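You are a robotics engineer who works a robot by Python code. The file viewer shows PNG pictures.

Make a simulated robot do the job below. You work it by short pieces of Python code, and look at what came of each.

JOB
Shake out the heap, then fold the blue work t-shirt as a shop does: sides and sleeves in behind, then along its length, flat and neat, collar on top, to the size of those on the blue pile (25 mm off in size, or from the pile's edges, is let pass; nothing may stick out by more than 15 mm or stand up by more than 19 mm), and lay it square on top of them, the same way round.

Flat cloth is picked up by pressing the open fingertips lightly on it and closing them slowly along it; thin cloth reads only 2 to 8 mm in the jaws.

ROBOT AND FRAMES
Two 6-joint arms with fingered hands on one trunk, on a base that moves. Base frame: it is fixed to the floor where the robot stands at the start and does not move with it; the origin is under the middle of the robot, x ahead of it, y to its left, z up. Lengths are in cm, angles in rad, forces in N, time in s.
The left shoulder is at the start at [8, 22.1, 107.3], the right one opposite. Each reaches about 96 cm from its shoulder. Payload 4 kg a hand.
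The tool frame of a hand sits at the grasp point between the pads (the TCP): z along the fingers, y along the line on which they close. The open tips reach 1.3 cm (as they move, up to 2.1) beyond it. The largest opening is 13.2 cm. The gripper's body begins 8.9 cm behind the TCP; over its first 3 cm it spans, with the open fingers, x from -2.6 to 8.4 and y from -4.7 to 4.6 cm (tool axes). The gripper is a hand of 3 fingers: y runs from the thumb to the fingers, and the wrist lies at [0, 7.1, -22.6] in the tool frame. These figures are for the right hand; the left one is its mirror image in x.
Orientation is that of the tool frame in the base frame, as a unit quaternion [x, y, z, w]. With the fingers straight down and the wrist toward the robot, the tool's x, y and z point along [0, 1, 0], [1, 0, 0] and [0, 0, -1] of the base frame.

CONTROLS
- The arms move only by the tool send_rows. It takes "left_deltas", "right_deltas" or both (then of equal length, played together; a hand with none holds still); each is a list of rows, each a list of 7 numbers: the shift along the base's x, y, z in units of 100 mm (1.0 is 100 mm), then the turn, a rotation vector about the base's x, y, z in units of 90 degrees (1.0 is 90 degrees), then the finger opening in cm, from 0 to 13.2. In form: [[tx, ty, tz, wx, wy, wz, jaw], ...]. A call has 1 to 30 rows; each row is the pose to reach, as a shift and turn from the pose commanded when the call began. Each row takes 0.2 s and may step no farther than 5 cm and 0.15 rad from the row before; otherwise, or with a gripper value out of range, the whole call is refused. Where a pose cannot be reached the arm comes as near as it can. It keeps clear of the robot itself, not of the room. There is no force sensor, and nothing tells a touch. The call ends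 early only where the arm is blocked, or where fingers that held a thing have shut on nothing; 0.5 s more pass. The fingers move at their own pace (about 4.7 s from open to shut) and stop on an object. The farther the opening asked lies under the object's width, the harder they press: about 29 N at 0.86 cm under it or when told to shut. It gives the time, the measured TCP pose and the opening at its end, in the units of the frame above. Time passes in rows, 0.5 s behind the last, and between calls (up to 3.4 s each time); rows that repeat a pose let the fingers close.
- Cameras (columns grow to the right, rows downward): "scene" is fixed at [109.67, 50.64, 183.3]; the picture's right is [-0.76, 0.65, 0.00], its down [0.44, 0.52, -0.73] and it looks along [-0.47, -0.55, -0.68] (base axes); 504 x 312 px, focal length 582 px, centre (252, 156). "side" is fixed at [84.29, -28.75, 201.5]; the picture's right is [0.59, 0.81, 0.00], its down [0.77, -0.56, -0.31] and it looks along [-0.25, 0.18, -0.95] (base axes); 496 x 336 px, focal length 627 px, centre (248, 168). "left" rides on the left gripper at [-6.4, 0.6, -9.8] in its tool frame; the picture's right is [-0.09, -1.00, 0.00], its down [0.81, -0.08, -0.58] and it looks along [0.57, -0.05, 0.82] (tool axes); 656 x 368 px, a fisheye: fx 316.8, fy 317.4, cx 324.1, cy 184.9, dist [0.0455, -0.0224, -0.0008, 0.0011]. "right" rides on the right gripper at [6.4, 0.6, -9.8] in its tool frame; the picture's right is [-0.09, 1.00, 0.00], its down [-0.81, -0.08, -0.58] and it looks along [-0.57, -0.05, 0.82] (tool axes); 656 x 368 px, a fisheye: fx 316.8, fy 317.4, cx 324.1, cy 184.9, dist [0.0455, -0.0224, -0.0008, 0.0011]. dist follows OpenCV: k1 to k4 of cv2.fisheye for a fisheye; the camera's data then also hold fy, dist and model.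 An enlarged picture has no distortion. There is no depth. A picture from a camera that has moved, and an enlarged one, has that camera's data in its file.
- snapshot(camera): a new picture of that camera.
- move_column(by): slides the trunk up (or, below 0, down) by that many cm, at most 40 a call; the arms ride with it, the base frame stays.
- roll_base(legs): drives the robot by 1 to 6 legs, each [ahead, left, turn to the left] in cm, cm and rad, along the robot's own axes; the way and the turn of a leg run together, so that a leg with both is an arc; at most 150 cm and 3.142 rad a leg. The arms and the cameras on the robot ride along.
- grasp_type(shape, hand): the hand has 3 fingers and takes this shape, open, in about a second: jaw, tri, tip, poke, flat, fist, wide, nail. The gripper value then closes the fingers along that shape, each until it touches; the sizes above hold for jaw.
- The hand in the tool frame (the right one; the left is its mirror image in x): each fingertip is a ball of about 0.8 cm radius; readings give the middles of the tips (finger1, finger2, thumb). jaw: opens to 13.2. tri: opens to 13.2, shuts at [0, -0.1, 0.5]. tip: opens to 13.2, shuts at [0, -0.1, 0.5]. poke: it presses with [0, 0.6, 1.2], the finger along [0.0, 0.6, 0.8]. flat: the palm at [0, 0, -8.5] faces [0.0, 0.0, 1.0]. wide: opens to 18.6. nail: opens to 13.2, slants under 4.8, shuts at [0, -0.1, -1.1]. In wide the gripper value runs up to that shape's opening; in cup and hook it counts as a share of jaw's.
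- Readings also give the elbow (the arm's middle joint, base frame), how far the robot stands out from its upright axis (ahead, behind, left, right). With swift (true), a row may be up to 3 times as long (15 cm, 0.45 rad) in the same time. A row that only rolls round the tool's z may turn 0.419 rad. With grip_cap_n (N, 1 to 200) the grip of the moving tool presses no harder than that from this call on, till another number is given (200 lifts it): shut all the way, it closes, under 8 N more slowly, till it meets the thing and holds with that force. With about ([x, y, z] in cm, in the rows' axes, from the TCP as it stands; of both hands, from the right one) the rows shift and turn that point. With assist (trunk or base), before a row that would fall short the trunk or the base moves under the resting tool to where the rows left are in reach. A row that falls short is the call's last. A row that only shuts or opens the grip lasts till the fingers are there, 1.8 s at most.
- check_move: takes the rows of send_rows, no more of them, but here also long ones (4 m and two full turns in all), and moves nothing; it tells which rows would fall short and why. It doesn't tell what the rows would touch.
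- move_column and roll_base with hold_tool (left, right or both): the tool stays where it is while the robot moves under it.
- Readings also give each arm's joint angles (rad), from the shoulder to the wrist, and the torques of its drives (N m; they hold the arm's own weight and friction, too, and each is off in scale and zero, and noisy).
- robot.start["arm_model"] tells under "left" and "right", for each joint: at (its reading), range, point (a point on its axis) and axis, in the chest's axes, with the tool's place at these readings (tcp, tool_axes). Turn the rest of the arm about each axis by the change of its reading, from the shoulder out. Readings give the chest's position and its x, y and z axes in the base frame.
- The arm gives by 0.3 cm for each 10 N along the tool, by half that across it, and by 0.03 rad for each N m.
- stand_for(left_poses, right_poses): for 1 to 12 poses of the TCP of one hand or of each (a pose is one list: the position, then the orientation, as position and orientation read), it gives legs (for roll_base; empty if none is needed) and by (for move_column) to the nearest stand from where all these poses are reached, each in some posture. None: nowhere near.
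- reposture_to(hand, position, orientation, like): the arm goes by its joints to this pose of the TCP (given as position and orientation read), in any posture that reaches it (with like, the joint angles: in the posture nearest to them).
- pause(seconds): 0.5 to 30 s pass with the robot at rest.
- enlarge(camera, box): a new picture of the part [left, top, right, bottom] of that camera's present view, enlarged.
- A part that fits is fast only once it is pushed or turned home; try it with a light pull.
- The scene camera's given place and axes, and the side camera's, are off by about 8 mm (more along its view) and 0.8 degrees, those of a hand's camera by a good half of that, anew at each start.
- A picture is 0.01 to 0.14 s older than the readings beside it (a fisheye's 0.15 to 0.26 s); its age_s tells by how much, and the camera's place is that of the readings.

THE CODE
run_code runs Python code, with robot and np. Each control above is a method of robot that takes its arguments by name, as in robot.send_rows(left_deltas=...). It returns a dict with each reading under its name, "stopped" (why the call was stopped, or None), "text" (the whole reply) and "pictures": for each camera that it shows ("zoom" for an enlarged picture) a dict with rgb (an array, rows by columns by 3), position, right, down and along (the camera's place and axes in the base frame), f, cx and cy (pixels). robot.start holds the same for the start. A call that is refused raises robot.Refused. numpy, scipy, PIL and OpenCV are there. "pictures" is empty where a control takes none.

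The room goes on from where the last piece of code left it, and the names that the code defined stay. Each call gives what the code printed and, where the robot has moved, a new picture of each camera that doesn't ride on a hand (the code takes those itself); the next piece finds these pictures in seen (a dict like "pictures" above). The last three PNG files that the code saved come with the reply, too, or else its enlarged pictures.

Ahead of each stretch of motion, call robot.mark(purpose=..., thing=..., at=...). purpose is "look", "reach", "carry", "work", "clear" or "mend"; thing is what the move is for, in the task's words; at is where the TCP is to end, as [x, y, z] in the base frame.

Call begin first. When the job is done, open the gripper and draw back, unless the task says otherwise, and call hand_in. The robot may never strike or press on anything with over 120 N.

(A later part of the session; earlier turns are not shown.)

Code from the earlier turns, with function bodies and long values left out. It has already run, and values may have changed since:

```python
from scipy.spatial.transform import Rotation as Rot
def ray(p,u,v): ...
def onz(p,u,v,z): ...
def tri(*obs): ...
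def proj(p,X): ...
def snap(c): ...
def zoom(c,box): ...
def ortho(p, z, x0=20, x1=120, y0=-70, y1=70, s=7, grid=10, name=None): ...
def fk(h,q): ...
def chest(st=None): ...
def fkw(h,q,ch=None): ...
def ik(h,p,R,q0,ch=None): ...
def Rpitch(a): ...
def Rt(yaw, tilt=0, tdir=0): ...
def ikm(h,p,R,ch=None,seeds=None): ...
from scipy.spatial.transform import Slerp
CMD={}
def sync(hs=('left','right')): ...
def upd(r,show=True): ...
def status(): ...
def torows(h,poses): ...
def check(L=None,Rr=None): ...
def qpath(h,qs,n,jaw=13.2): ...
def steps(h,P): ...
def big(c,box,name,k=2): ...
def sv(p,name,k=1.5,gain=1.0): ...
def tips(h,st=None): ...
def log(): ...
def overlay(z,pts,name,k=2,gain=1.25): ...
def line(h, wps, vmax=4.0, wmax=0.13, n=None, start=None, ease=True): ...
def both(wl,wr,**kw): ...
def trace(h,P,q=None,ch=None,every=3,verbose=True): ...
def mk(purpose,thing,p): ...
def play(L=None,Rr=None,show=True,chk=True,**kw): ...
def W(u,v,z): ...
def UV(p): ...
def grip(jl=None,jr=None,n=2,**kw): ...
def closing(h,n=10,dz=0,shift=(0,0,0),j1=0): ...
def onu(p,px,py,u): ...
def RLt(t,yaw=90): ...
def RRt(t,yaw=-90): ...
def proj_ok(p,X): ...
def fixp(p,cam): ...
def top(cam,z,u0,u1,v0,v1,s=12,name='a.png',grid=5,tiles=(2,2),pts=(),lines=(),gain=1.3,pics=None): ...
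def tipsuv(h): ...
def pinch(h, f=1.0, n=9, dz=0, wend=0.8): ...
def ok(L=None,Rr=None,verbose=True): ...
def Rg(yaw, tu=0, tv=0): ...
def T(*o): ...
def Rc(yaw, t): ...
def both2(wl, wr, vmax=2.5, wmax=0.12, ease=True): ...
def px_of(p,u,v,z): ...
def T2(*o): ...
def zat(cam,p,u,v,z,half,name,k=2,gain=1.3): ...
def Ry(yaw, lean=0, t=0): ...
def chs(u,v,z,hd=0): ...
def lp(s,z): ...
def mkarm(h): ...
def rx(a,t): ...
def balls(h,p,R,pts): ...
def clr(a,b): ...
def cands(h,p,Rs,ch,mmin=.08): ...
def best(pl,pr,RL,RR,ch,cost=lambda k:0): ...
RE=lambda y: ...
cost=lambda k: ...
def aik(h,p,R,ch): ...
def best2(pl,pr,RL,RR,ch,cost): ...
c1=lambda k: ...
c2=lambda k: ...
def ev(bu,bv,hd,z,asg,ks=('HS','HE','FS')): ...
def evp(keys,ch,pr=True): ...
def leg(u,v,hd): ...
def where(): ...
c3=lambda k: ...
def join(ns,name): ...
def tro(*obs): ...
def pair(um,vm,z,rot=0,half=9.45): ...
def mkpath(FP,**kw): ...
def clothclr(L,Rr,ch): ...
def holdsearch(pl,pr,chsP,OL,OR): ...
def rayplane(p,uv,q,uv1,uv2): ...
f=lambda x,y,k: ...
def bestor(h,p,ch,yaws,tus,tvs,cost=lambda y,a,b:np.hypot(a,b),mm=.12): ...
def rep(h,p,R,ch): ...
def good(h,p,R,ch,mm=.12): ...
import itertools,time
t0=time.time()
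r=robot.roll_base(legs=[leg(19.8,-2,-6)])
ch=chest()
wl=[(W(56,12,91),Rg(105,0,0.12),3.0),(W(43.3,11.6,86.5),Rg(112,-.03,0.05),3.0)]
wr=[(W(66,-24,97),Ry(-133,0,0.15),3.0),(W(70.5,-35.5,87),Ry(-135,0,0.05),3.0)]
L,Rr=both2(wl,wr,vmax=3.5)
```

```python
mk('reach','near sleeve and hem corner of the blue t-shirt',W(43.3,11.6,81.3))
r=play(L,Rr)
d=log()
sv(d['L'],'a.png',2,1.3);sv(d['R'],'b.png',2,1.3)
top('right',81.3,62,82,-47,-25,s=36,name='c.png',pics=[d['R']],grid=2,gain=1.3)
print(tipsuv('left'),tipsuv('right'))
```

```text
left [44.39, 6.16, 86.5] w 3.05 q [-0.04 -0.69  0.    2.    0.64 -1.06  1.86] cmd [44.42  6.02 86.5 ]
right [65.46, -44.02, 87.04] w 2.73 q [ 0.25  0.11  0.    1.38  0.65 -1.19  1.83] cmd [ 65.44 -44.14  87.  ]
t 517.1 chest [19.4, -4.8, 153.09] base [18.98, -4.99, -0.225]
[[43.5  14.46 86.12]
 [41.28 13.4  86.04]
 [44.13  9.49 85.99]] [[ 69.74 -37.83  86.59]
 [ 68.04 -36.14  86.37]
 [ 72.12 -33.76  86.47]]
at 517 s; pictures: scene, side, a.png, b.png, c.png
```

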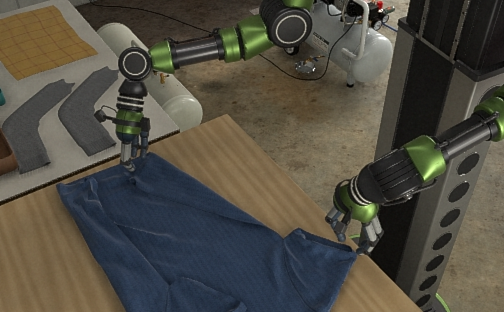

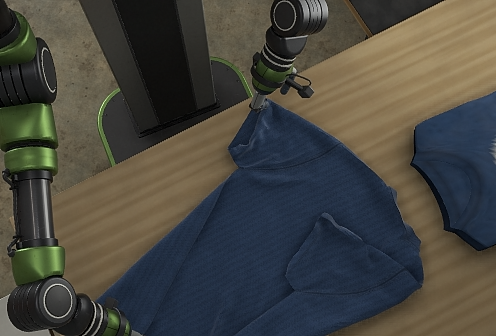

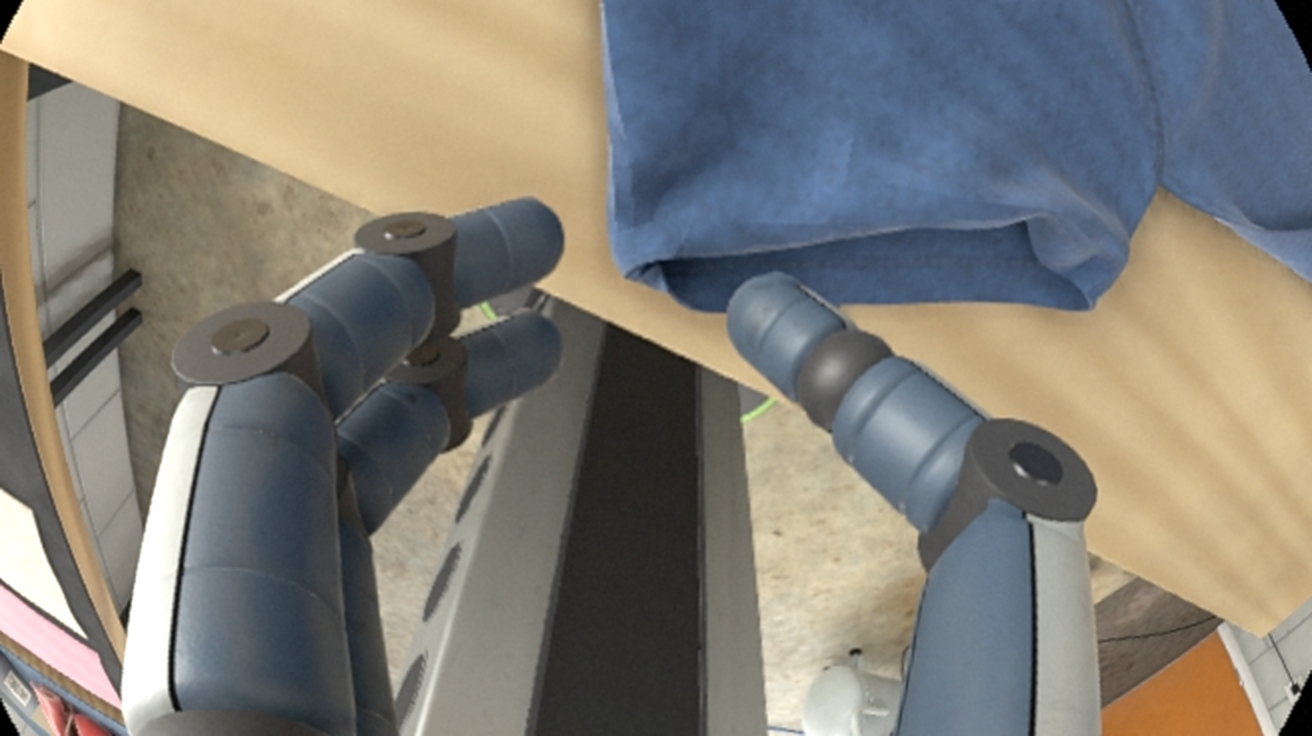

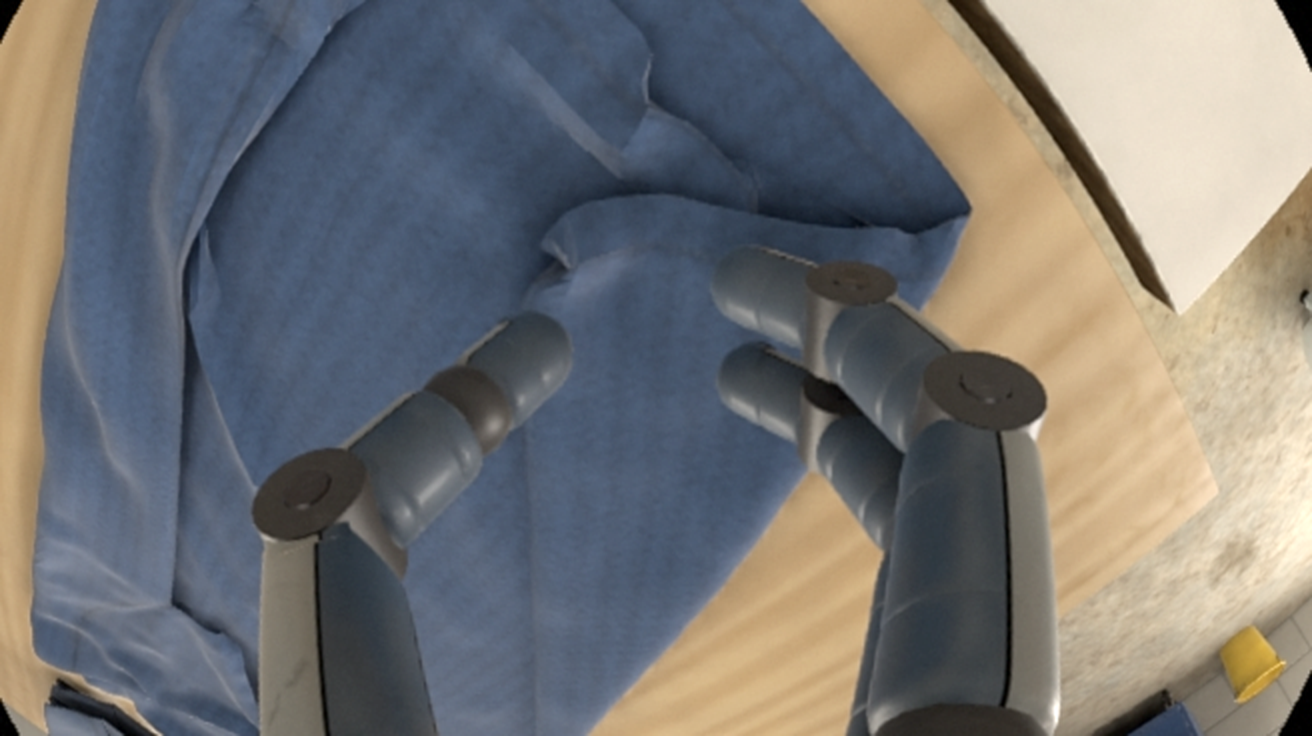

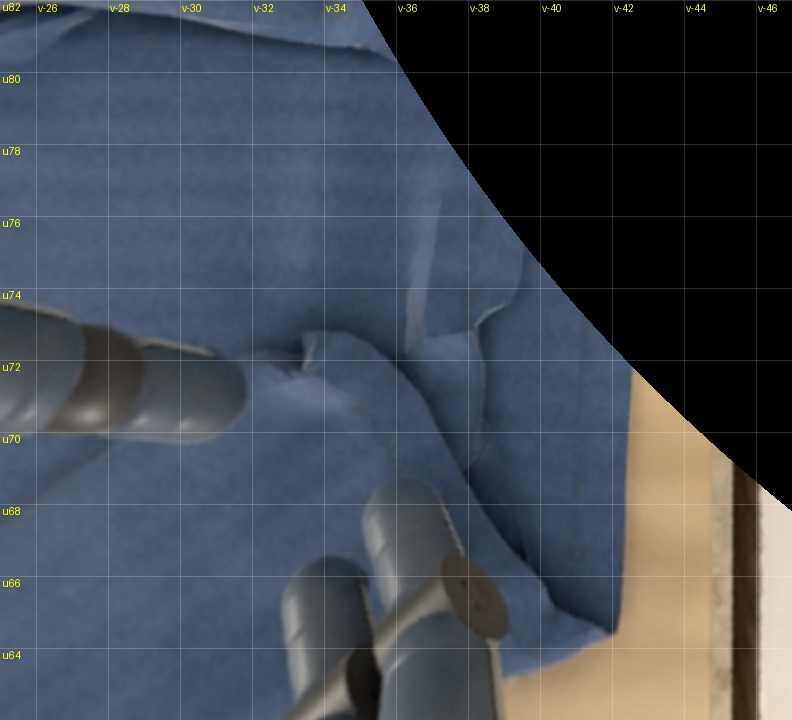

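```python
mk('reach','near sleeve and hem corner of the blue t-shirt',W(44.2,11.8,81.35))
L,Rr=both2([(W(44.2,11.8,81.35),Rg(114,0,0.02),3.0)],[(W(71.9,-34.7,81.85),Ry(-135,0.02,0.03),2.75)],vmax=1.5)
r=play(L,Rr)
print(tipsuv('left'),tipsuv('right'))
d=log()
sv(d['L'],'a.png',2,1.3);sv(d['R'],'b.png',2,1.3)
```

```text
left [45.33, 6.21, 81.57] w 3.04 q [ 0.03 -0.63  0.    1.82  0.74 -0.96  1.69] cmd [45.34  6.11 81.35]
right [66.88, -43.43, 81.91] w 2.66 q [ 0.22  0.2   0.    1.1   0.69 -1.05  1.75] cmd [ 66.93 -43.53  81.85]
t 519.2 chest [19.33, -4.8, 153.1] base [18.98, -4.99, -0.225]
[[44.34 14.62 81.11]
 [42.16 13.48 81.  ]
 [45.06  9.8  81.21]] [[ 71.16 -37.09  81.43]
 [ 69.45 -35.39  81.42]
 [ 73.44 -33.    81.31]]
at 519 s; pictures: scene, side, a.png, b.png
```

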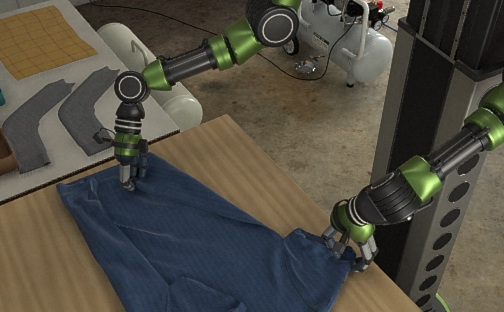

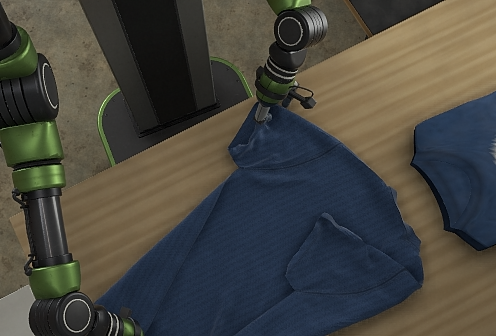

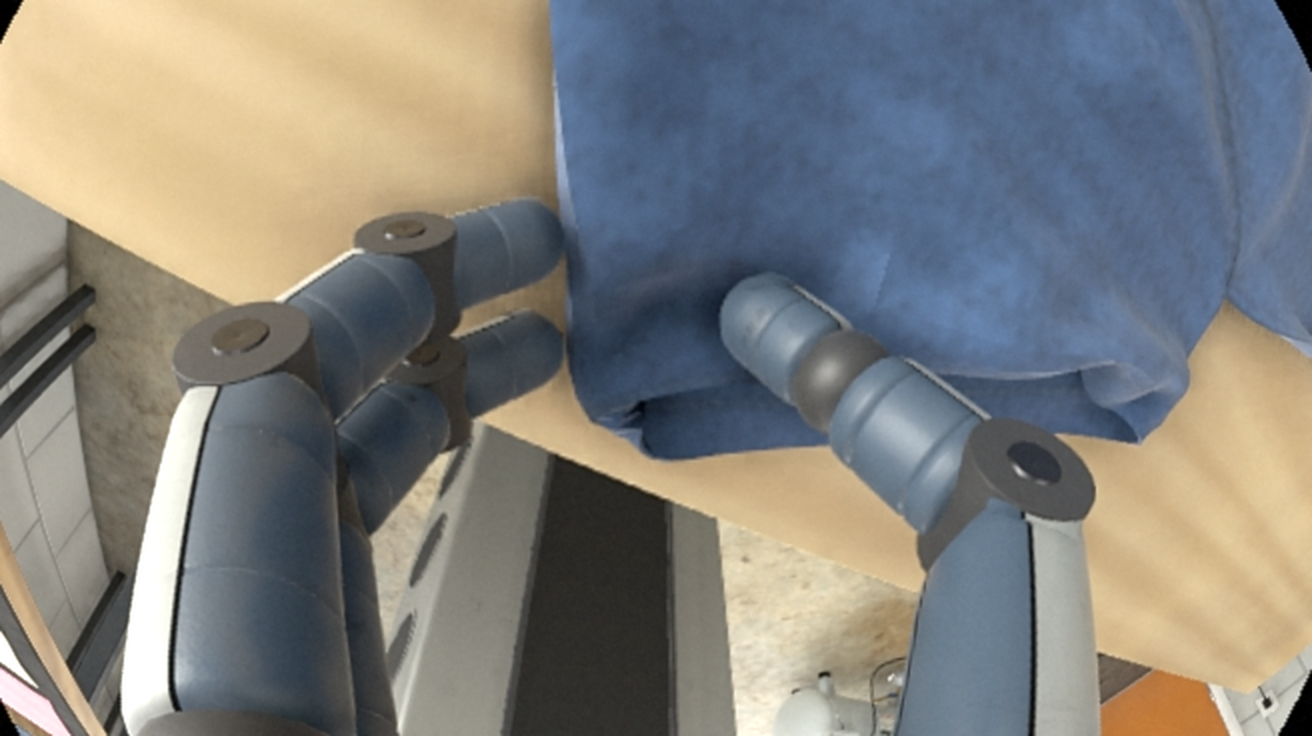

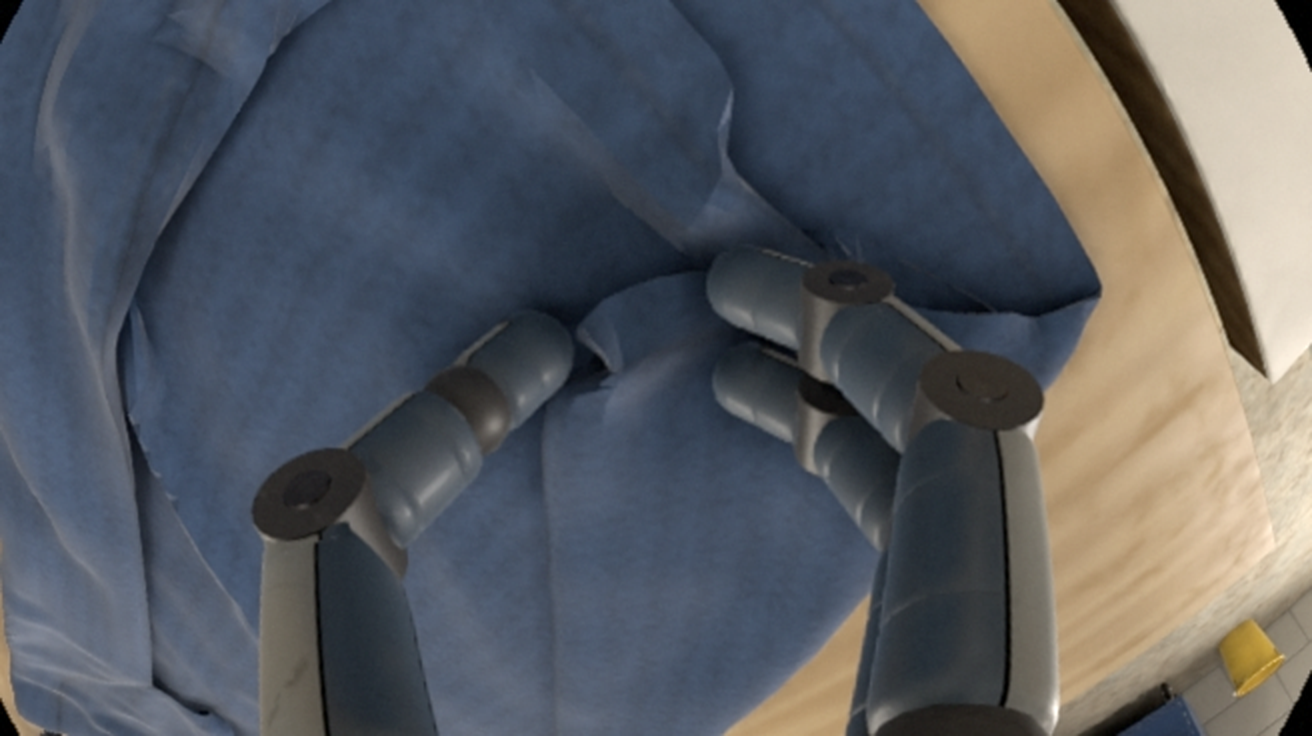

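```python
mk('work','near side of the blue t-shirt',W(46,11.8,84.5))
a=pinch('left',-.3,8);b=pinch('right',.5,8)
sh=W(-.45,.45,0)
b=[(p+sh*min(1,(i+1)/3),R,w) for i,(p,R,w) in enumerate(b)]
r=play(a,b,chk=False)
pl=CMD['left'][0];pr=CMD['right'][0]
L,Rr=both2([(pl+W(2.5,0,3),None,0)],[(pr+W(-.6,-.3,2.6),None,0)],vmax=1.2)
try: r=play(L,Rr,chk=False)
except RuntimeError as e: print(e)
d=log()
sv(d['L'],'a.png',2,1.3);sv(d['R'],'b.png',2,1.3)
zat('scene',d['S'],72,-37,81,45,'c.png',2,1.6);
```

```text
left [45.25, 6.53, 81.35] w 0.9 q [ 0.04 -0.63  0.    1.81  0.74 -0.96  1.68] cmd [45.24  6.42 81.35]
right [66.89, -42.62, 81.83] w 0.57 q [ 0.2   0.19  0.    1.12  0.68 -1.04  1.76] cmd [ 66.92 -42.73  81.85]
t 522.2 chest [19.39, -4.82, 153.09] base [18.98, -4.99, -0.225]
left [47.75, 6.27, 84.28] w 0.38 q [ 0.06 -0.6   0.    1.9   0.7  -1.06  1.75] cmd [47.72  6.11 84.35]
right [66.34, -42.84, 84.42] w 0.57 q [ 0.21  0.15  0.    1.25  0.66 -1.12  1.82] cmd [ 66.29 -42.95  84.45]
t 524.0 chest [19.42, -4.8, 153.09] base [18.98, -4.99, -0.225]
at 524 s; pictures: scene, side, a.png, b.png, c.png
```

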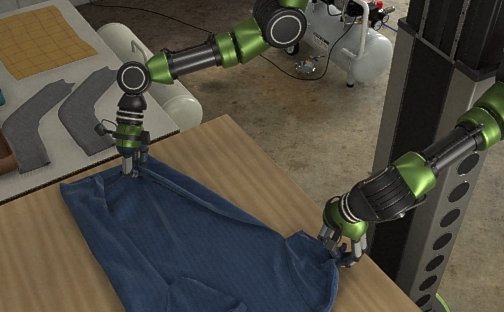

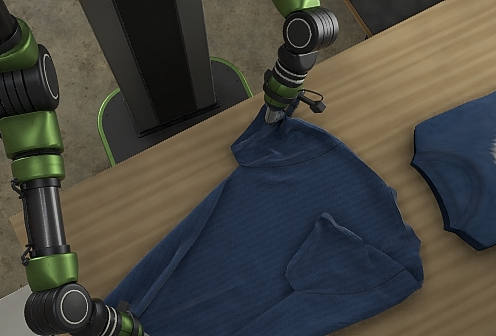

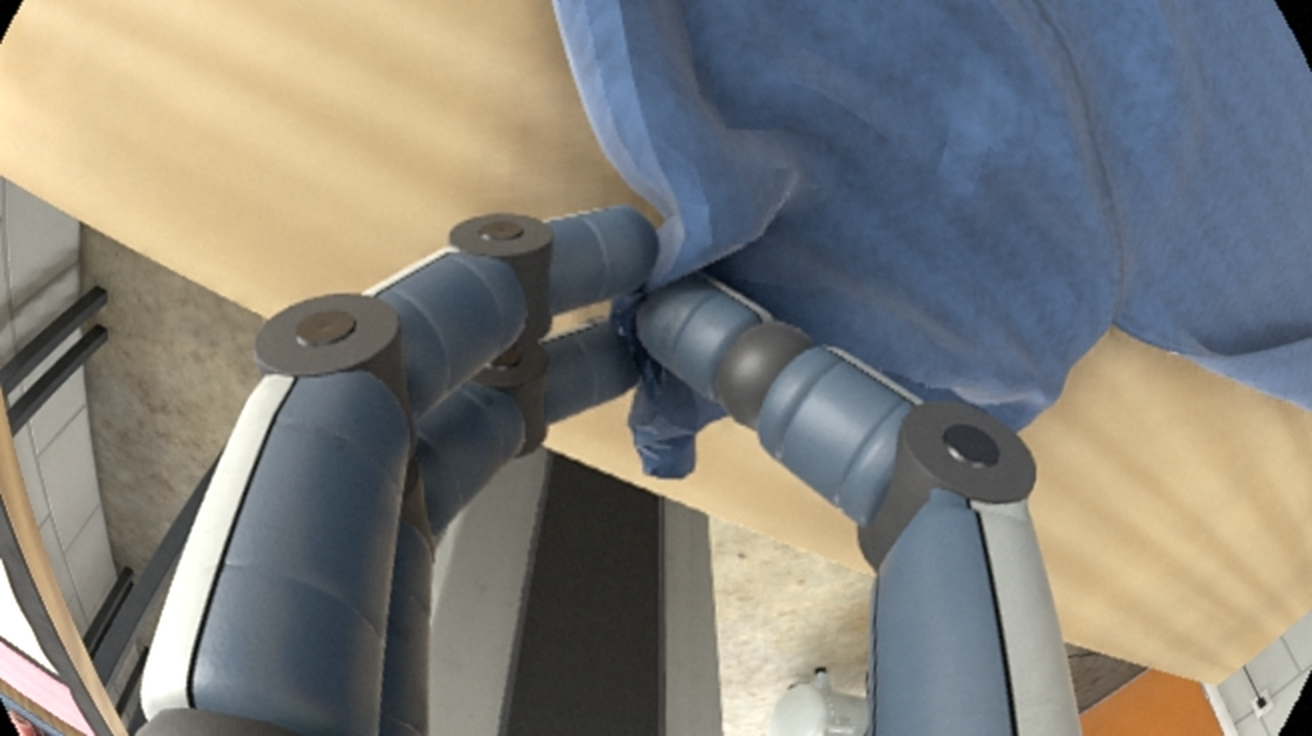

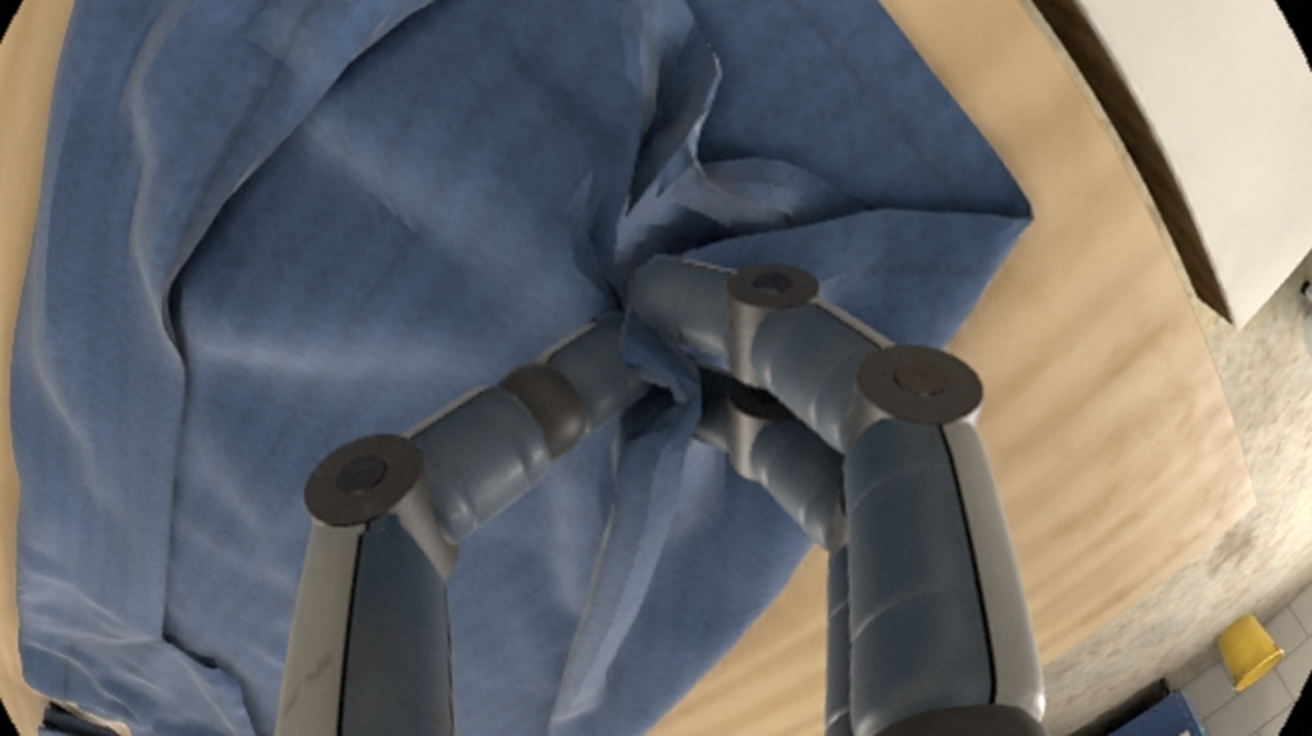

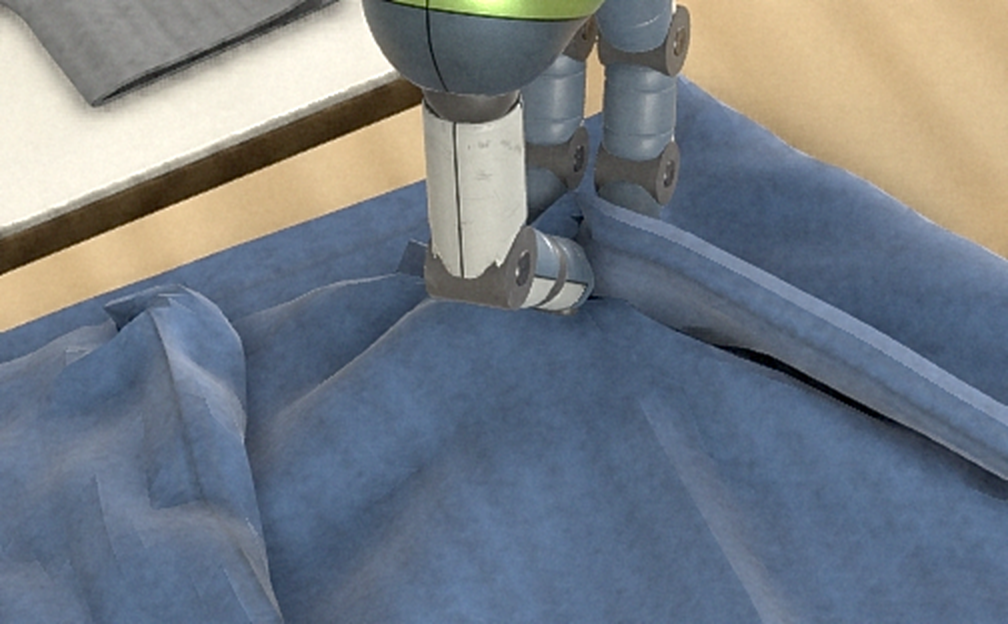

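```python
mk('mend','near hem corner of the blue t-shirt',W(72.2,-37,82.6))
print(UV(pr))
a=line('right',[(W(72.2,-37.0,82.7),Ry(-145,0.02,0.03),0)],vmax=1.0)
try: r=play(None,a,chk=False)
except RuntimeError as e: print(e)
p,R,j=CMD['right']
r=play(None,[(p,R,2.2)]*3,chk=False)
d=log()
sv(d['R'],'b.png',2,1.3)
zat('scene',d['S'],72,-37,81,45,'c.png',2,1.6);
```

```text
[ 71.79 -33.91  81.85]
left [47.74, 6.26, 84.3] w 0.38 q [ 0.06 -0.6   0.    1.9   0.7  -1.06  1.75] cmd [47.72  6.11 84.35]
right [66.9, -45.67, 82.73] w 0.56 q [ 0.25  0.2   0.    1.14  0.65 -1.    1.9 ] cmd [ 66.93 -45.85  82.7 ]
t 525.6 chest [19.42, -4.81, 153.09] base [18.98, -4.99, -0.225]
left [47.76, 6.25, 84.3] w 0.38 q [ 0.06 -0.6   0.    1.9   0.7  -1.06  1.75] cmd [47.72  6.11 84.35]
right [66.92, -45.7, 82.72] w 2.14 q [ 0.25  0.2   0.    1.14  0.65 -1.    1.9 ] cmd [ 66.93 -45.85  82.7 ]
t 527.0 chest [19.42, -4.81, 153.09] base [18.98, -4.99, -0.225]
at 527 s; pictures: scene, side, b.png, c.png
```

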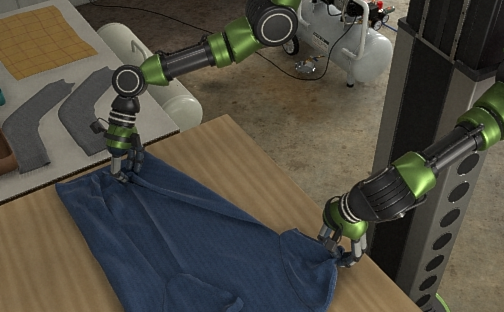

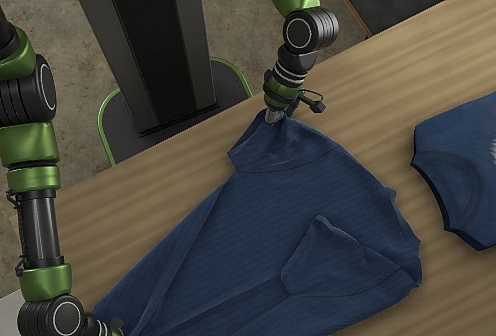

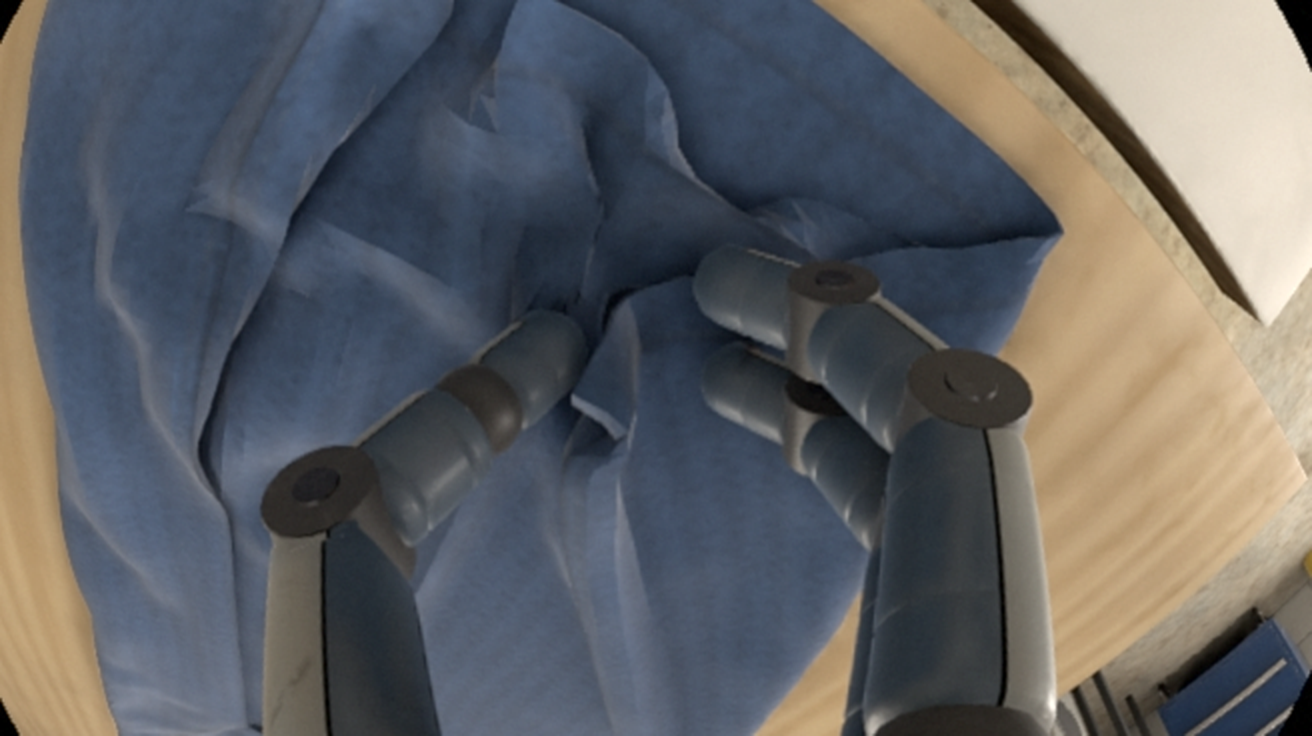

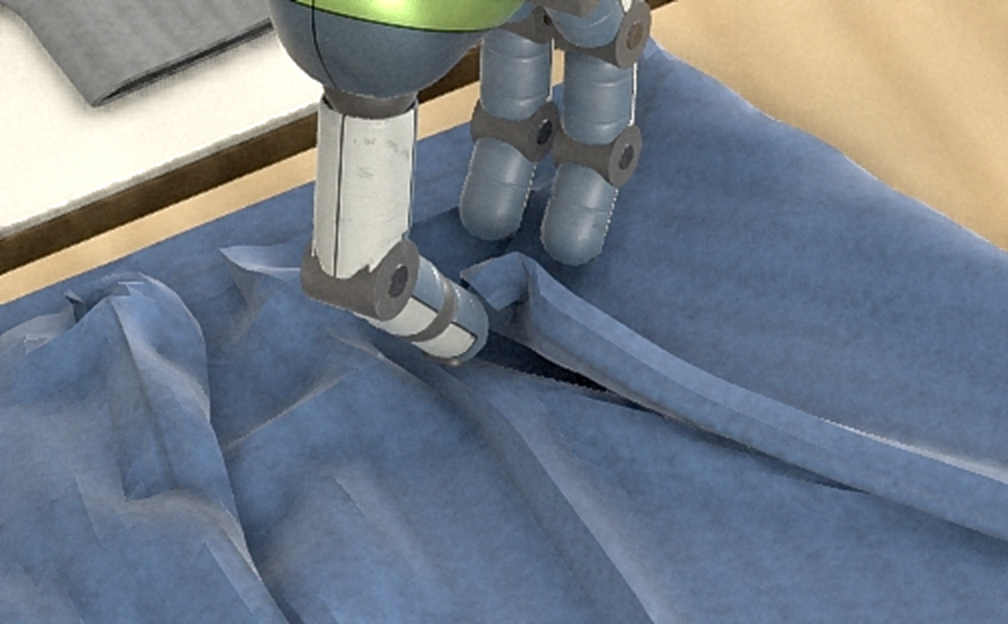

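```python
mk('mend','near hem corner of the blue t-shirt',W(71.7,-36,84.5))
p,R,j=CMD['right']
sh=-R[:,0]*.8;sh[2]=.15
b=pinch('right',.6,6)
b=[(p_+sh*min(1,(i+1)/2),R_,w) for i,(p_,R_,w) in enumerate(b)]
r=play(None,b,chk=False)
pr=CMD['right'][0];print(UV(pr))
try: r=play(None,line('right',[(pr+W(-.8,0,1.8),None,0)],vmax=1),chk=False)
except RuntimeError as e: print(e)
d=log()
sv(d['R'],'b.png',2,1.3)
top('scene',81,50,97,-50,5,s=14,name='c.png',gain=1.6)
top('side',81,35,100,-25,45,s=10,name='a.png');
```

```text
left [47.76, 6.25, 84.3] w 0.38 q [ 0.06 -0.6   0.    1.9   0.7  -1.06  1.75] cmd [47.72  6.11 84.35]
right [66.95, -44.84, 82.85] w 0.57 q [ 0.23  0.19  0.    1.16  0.64 -0.99  1.92] cmd [ 66.93 -44.94  82.85]
t 529.1 chest [19.42, -4.81, 153.09] base [18.98, -4.99, -0.225]
[ 72.09 -36.1   82.85]
left [47.73, 6.26, 84.3] w 0.38 q [ 0.06 -0.6   0.    1.9   0.7  -1.06  1.75] cmd [47.72  6.11 84.35]
right [66.12, -44.72, 84.61] w 0.57 q [ 0.24  0.15  0.    1.26  0.62 -1.05  1.96] cmd [ 66.14 -44.84  84.65]
t 530.0 chest [19.38, -4.8, 153.09] base [18.98, -4.99, -0.225]
at 530 s; pictures: scene, side, b.png, c.png, a.png
```

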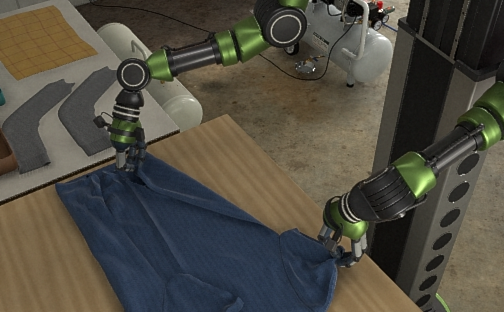

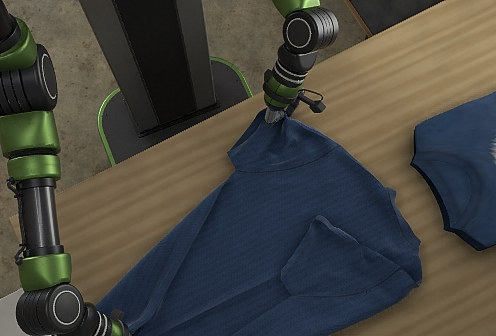

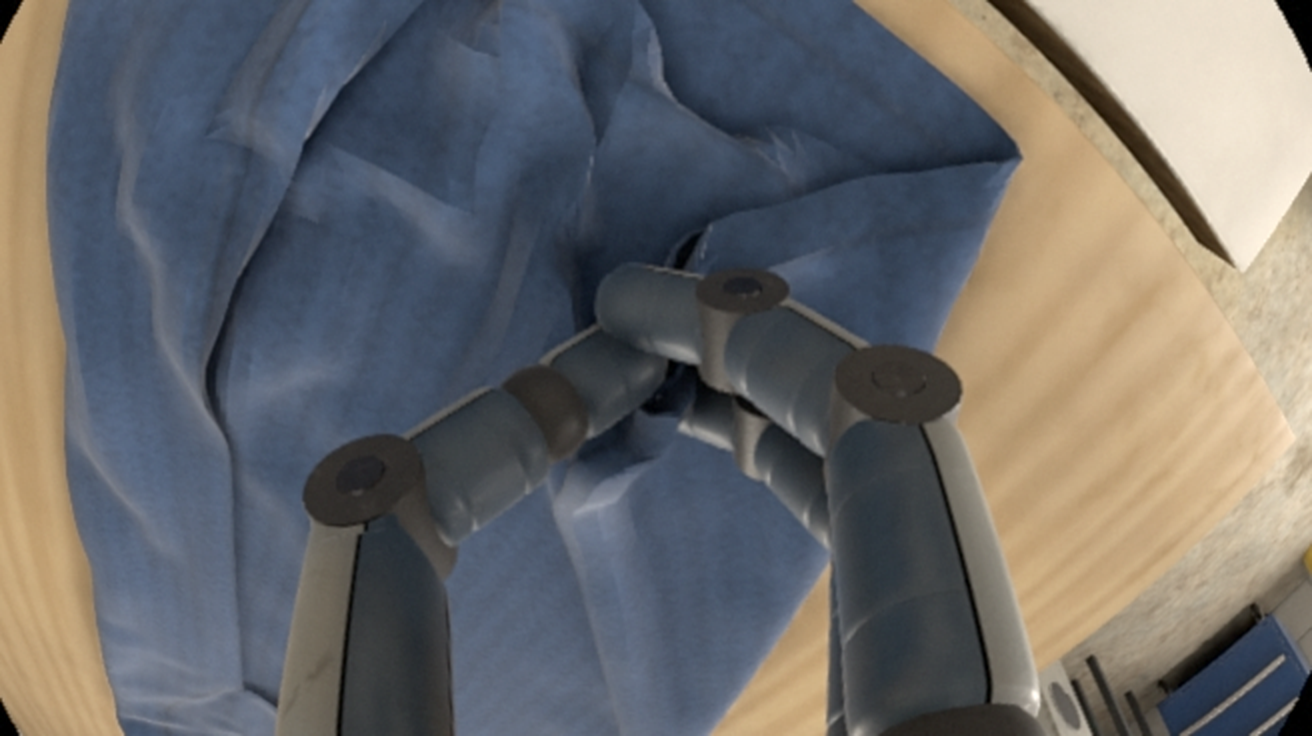

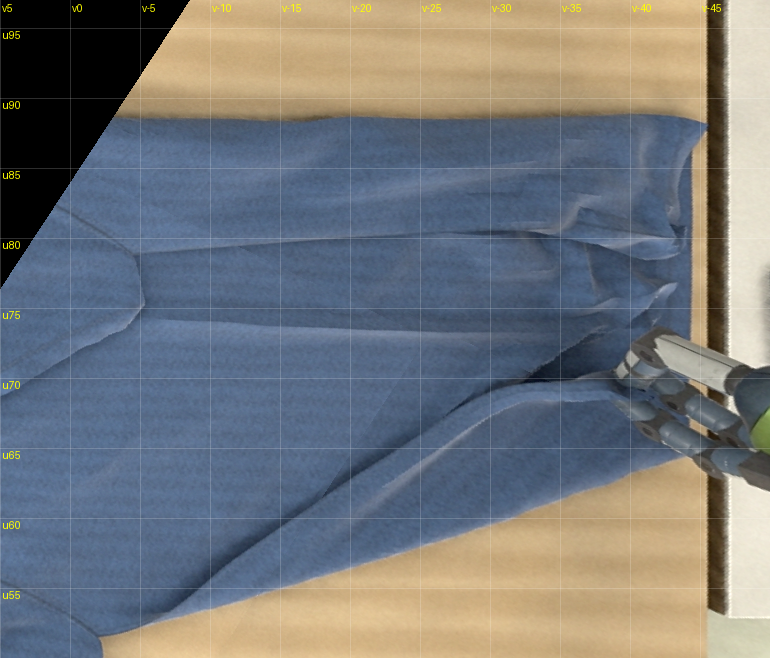

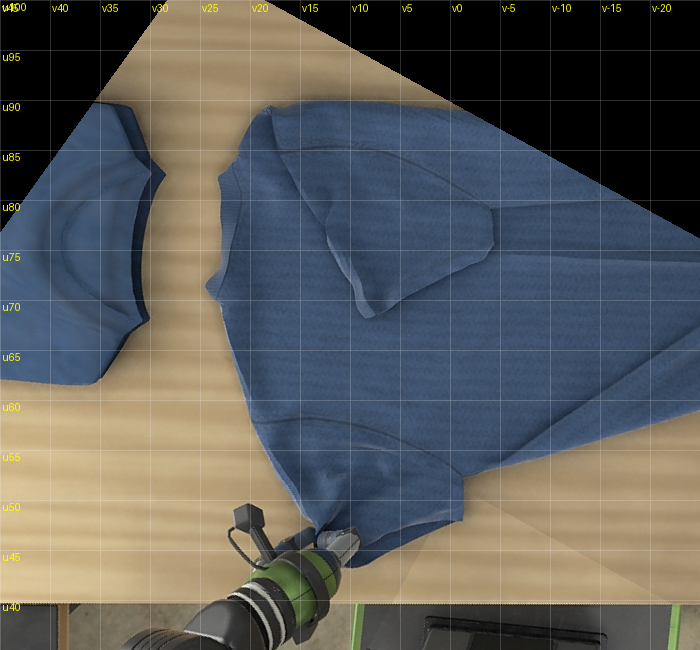

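```python
mk('work','near side and sleeve of the blue t-shirt',W(79.5,11.2,83.6))
def poly(keys,n):
    # straight segments between keys [(p,R)], n rows per segment
    out=[]
    for (p0,R0),(p1,R1),m in zip(keys,keys[1:],n):
        s=Slerp([0,1],Rot.from_matrix([R0,R1]))
        out+=[(p0+(p1-p0)*t,s(t).as_matrix(),0) for t in np.arange(1,m+1)/m]
    return out
KL=[tuple(CMD['left'][:2]),(W(53,11.5,90.3),Rg(105,0,.1)),(W(62,11.2,98.8),Rg(95,.05,.1)),(W(63.8,11.2,98.8),Rg(94,.05,.1)),(W(72,11.2,91),Rg(85,.1,.05)),(W(79.5,11.2,83.6),Ry(75,0,.12))]
KR=[tuple(CMD['right'][:2]),(W(69,-37,86.3),Ry(-148,0,.03)),(W(65,-39.6,88),Ry(-156,0,.05)),(W(65,-39.9,88),Ry(-157,0,.05)),(W(69.3,-41,84.6),Ry(-163,0,.05)),(W(70.8,-41.4,83.0),Ry(-165,0,.05))]
n=[5,6,2,6,7]
L=poly(KL,n);Rr=poly(KR,n)
if ok(L,Rr):
    try: r=play(L,Rr,chk=False)
    except RuntimeError as e: print(e)
d=log()
sv(d['L'],'b.png',2,1.3)
top('scene',81,50,97,-50,5,s=14,name='c.png',gain=1.6)
top('side',81,35,100,-25,45,s=10,name='a.png');
```

```text
left [80.22, 1.22, 83.48] w 0.38 q [ 0.1   0.36  0.    0.92  0.71 -1.43  1.1 ] cmd [80.28  1.04 83.6 ]
right [64.99, -49.87, 82.98] w 0.57 q [ 0.32  0.14  0.    1.22  0.53 -0.84  2.19] cmd [ 64.99 -50.03  83.  ]
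t 535.9 chest [19.61, -4.85, 153.09] base [18.98, -4.99, -0.225]
at 536 s; pictures: scene, side, b.png, c.png, a.png
```

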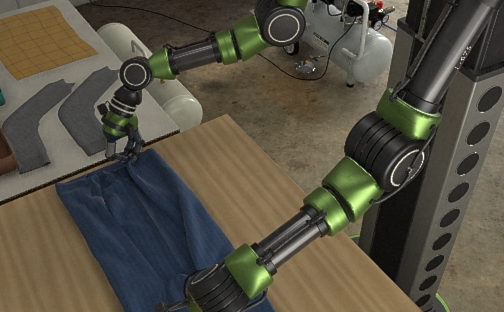

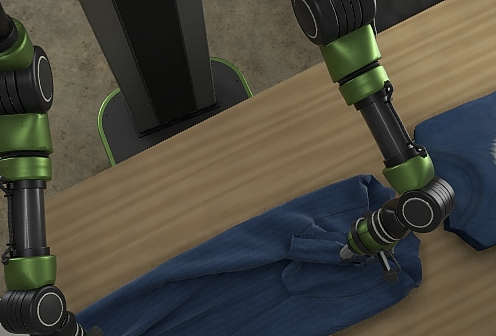

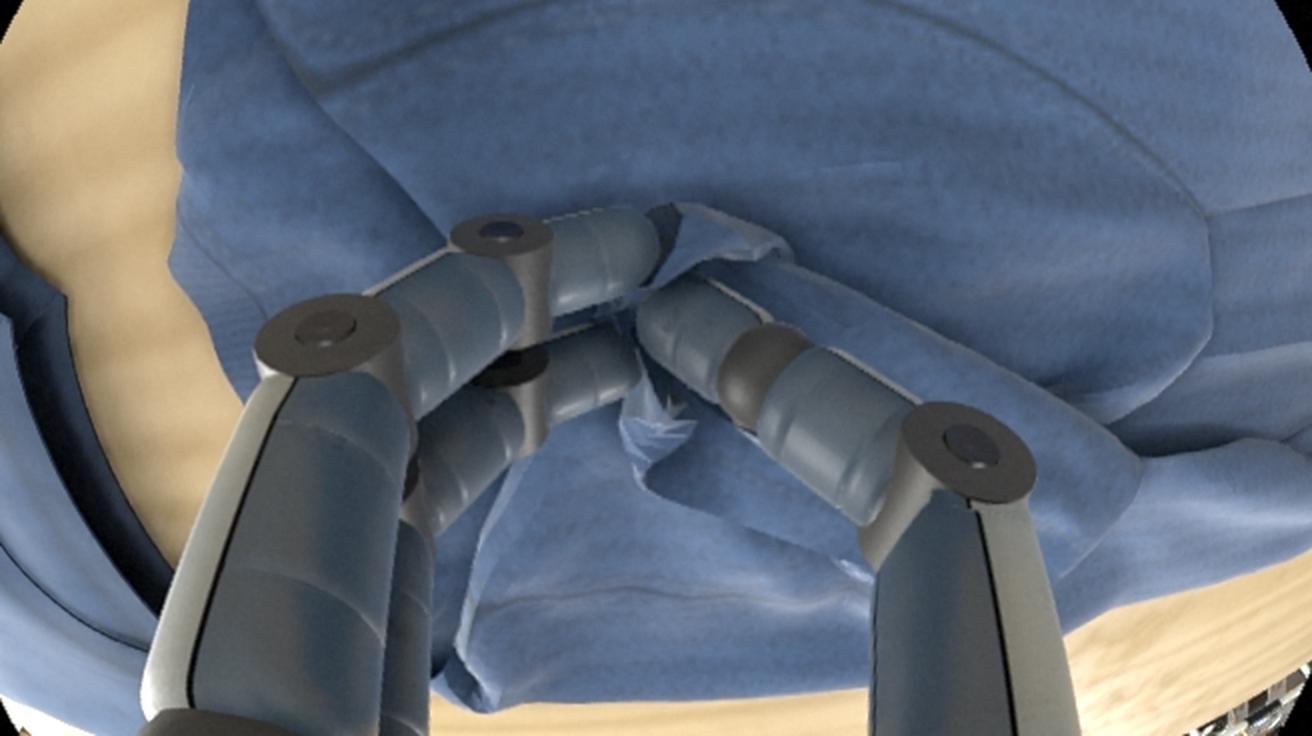

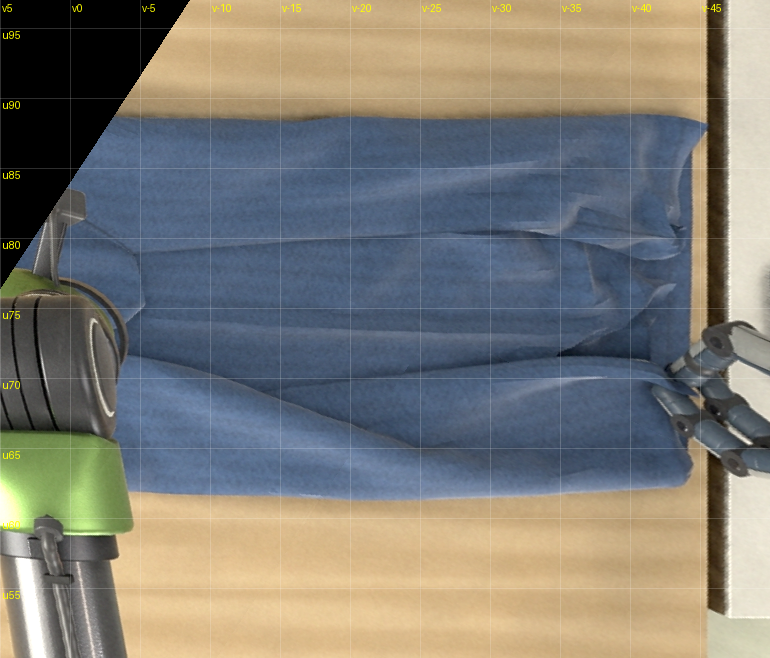

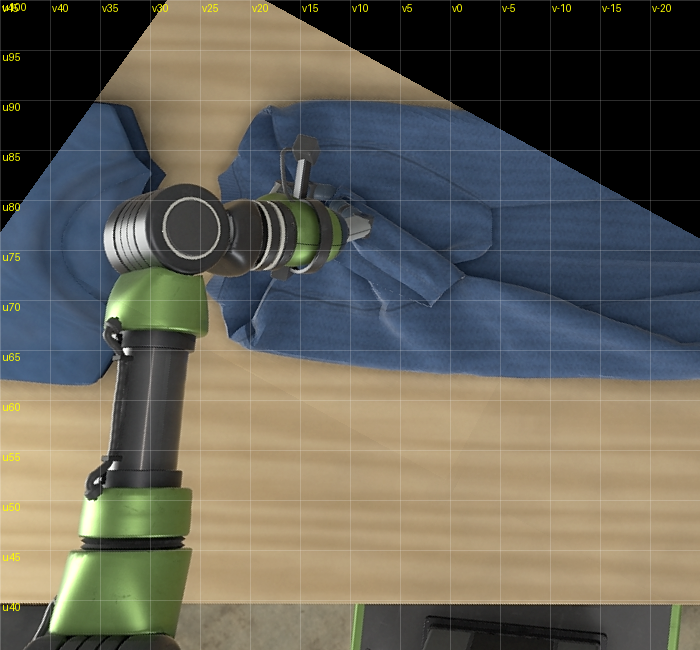

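```python
top('side',81.3,58,86,-28,26,s=26,name='a.png',gain=1.7,tiles=(3,2),grid=2)
sv(d['R'],'b.png',2,1.3)
ch=chest()
print(robot.start['arm_model']['left'] if 0 else [j['range'] for j in robot.start['arm_model']['left']['joints']] if 'joints' in robot.start['arm_model']['left'] else robot.start['arm_model']['left'].keys())
for P in [(62.5,12.5,97),(72,11.3,90),(79.5,11.2,83.3)]:
    for yaw in [130,150,170,190,210]:
        o=[]
        for tu,tv in [(0,0),(.2,0),(0,-.2),(.2,-.2),(0,.2)]:
            o.append(rep('left',W(*P),Rg(yaw,tu,tv),ch))
        print(P,yaw,o)
```

```text
dict_keys(['at', 'range', 'point', 'axis', 'slides', 'tcp', 'tool_axes'])
(62.5, 12.5, 97) 130 ['m0.51 e(1,21,-37)', 'm0.46 e(-2,21,-36)', 'm0.56 e(1,20,-37)', 'm0.51 e(-2,19,-36)', 'm0.51 e(2,22,-37)']
(62.5, 12.5, 97) 150 ['m0.31 e(0,22,-36)', 'm0.39 e(-4,22,-35)', 'm0.45 e(0,20,-36)', 'm0.47 e(-4,20,-35)', 'm0.18 e(1,23,-37)']
(62.5, 12.5, 97) 170 ['m-0.11 e(0,22,-36)', 'm-0.05 e(-4,23,-35)', 'm-0.01 e(0,21,-36)', 'm0.06 e(-5,21,-35)', 'm0.01 e(1,23,-37)']
(62.5, 12.5, 97) 190 ['m0.36 e(0,23,-36)', 'm0.45 e(-3,24,-35)', 'm0.23 e(0,22,-36)', 'm0.32 e(-5,22,-35)', 'm0.44 e(2,24,-37)']
(62.5, 12.5, 97) 210 ['m0.52 e(1,23,-37)', 'm0.48 e(-1,25,-36)', 'm0.48 e(0,22,-36)', 'm0.44 e(-3,23,-35)', 'm0.57 e(3,23,-37)']
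(72, 11.3, 90) 130 ['m0.79 e(11,22,-37)', 'm0.88 e(6,22,-37)', 'm0.84 e(11,22,-37)', 'm0.93 e(7,21,-37)', 'm0.66 e(11,21,-37)']
(72, 11.3, 90) 150 ['m0.37 e(9,22,-37)', 'm0.46 e(5,22,-37)', 'm0.52 e(9,22,-37)', 'm0.70 e(5,21,-37)', 'm0.22 e(10,21,-37)']
(72, 11.3, 90) 170 ['m-0.13 e(9,21,-37)', 'm-0.09 e(5,22,-37)', 'm0.02 e(8,22,-37)', 'm0.09 e(4,21,-37)', 'm0.00 e(10,21,-37)']
(72, 11.3, 90) 190 ['m0.38 e(9,21,-37)', 'm0.55 e(5,22,-37)', 'm0.24 e(8,22,-37)', 'm0.33 e(4,22,-37)', 'm0.48 e(10,21,-37)']
(72, 11.3, 90) 210 ['m0.80 e(11,21,-37)', 'm0.90 e(7,22,-37)', 'm0.70 e(9,21,-37)', 'm0.86 e(5,22,-37)', 'm0.78 e(12,20,-37)']
(79.5, 11.2, 83.3) 130 ['m0.97 e(20,22,-35)', 'm1.13 e(16,22,-36)', 'm0.98 e(21,24,-35)', 'm1.10 e(16,23,-36)', 'm0.79 e(20,21,-35)']
(79.5, 11.2, 83.3) 150 ['m0.51 e(18,22,-35)', 'm0.65 e(14,22,-36)', 'm0.72 e(19,23,-35)', 'm0.95 e(15,22,-36)', 'm0.29 e(19,20,-35)']
(79.5, 11.2, 83.3) 170 ['m-0.10 e(18,21,-36)', 'm-0.13 e(14,21,-37)', 'm0.15 e(17,22,-36)', 'm0.29 e(14,22,-37)', 'm0.04 e(19,20,-35)']
(79.5, 11.2, 83.3) 190 ['m0.44 e(18,20,-36)', 'm0.66 e(14,21,-36)', 'm0.23 e(18,22,-36)', 'm0.34 e(14,21,-37)', 'm0.61 e(20,19,-35)']
(79.5, 11.2, 83.3) 210 ['m0.92 e(20,20,-35)', 'm1.14 e(16,20,-36)', 'm0.77 e(19,21,-35)', 'm0.97 e(14,21,-36)', 'm0.94 e(21,18,-34)']
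at 536 s; pictures: a.png, b.png
```

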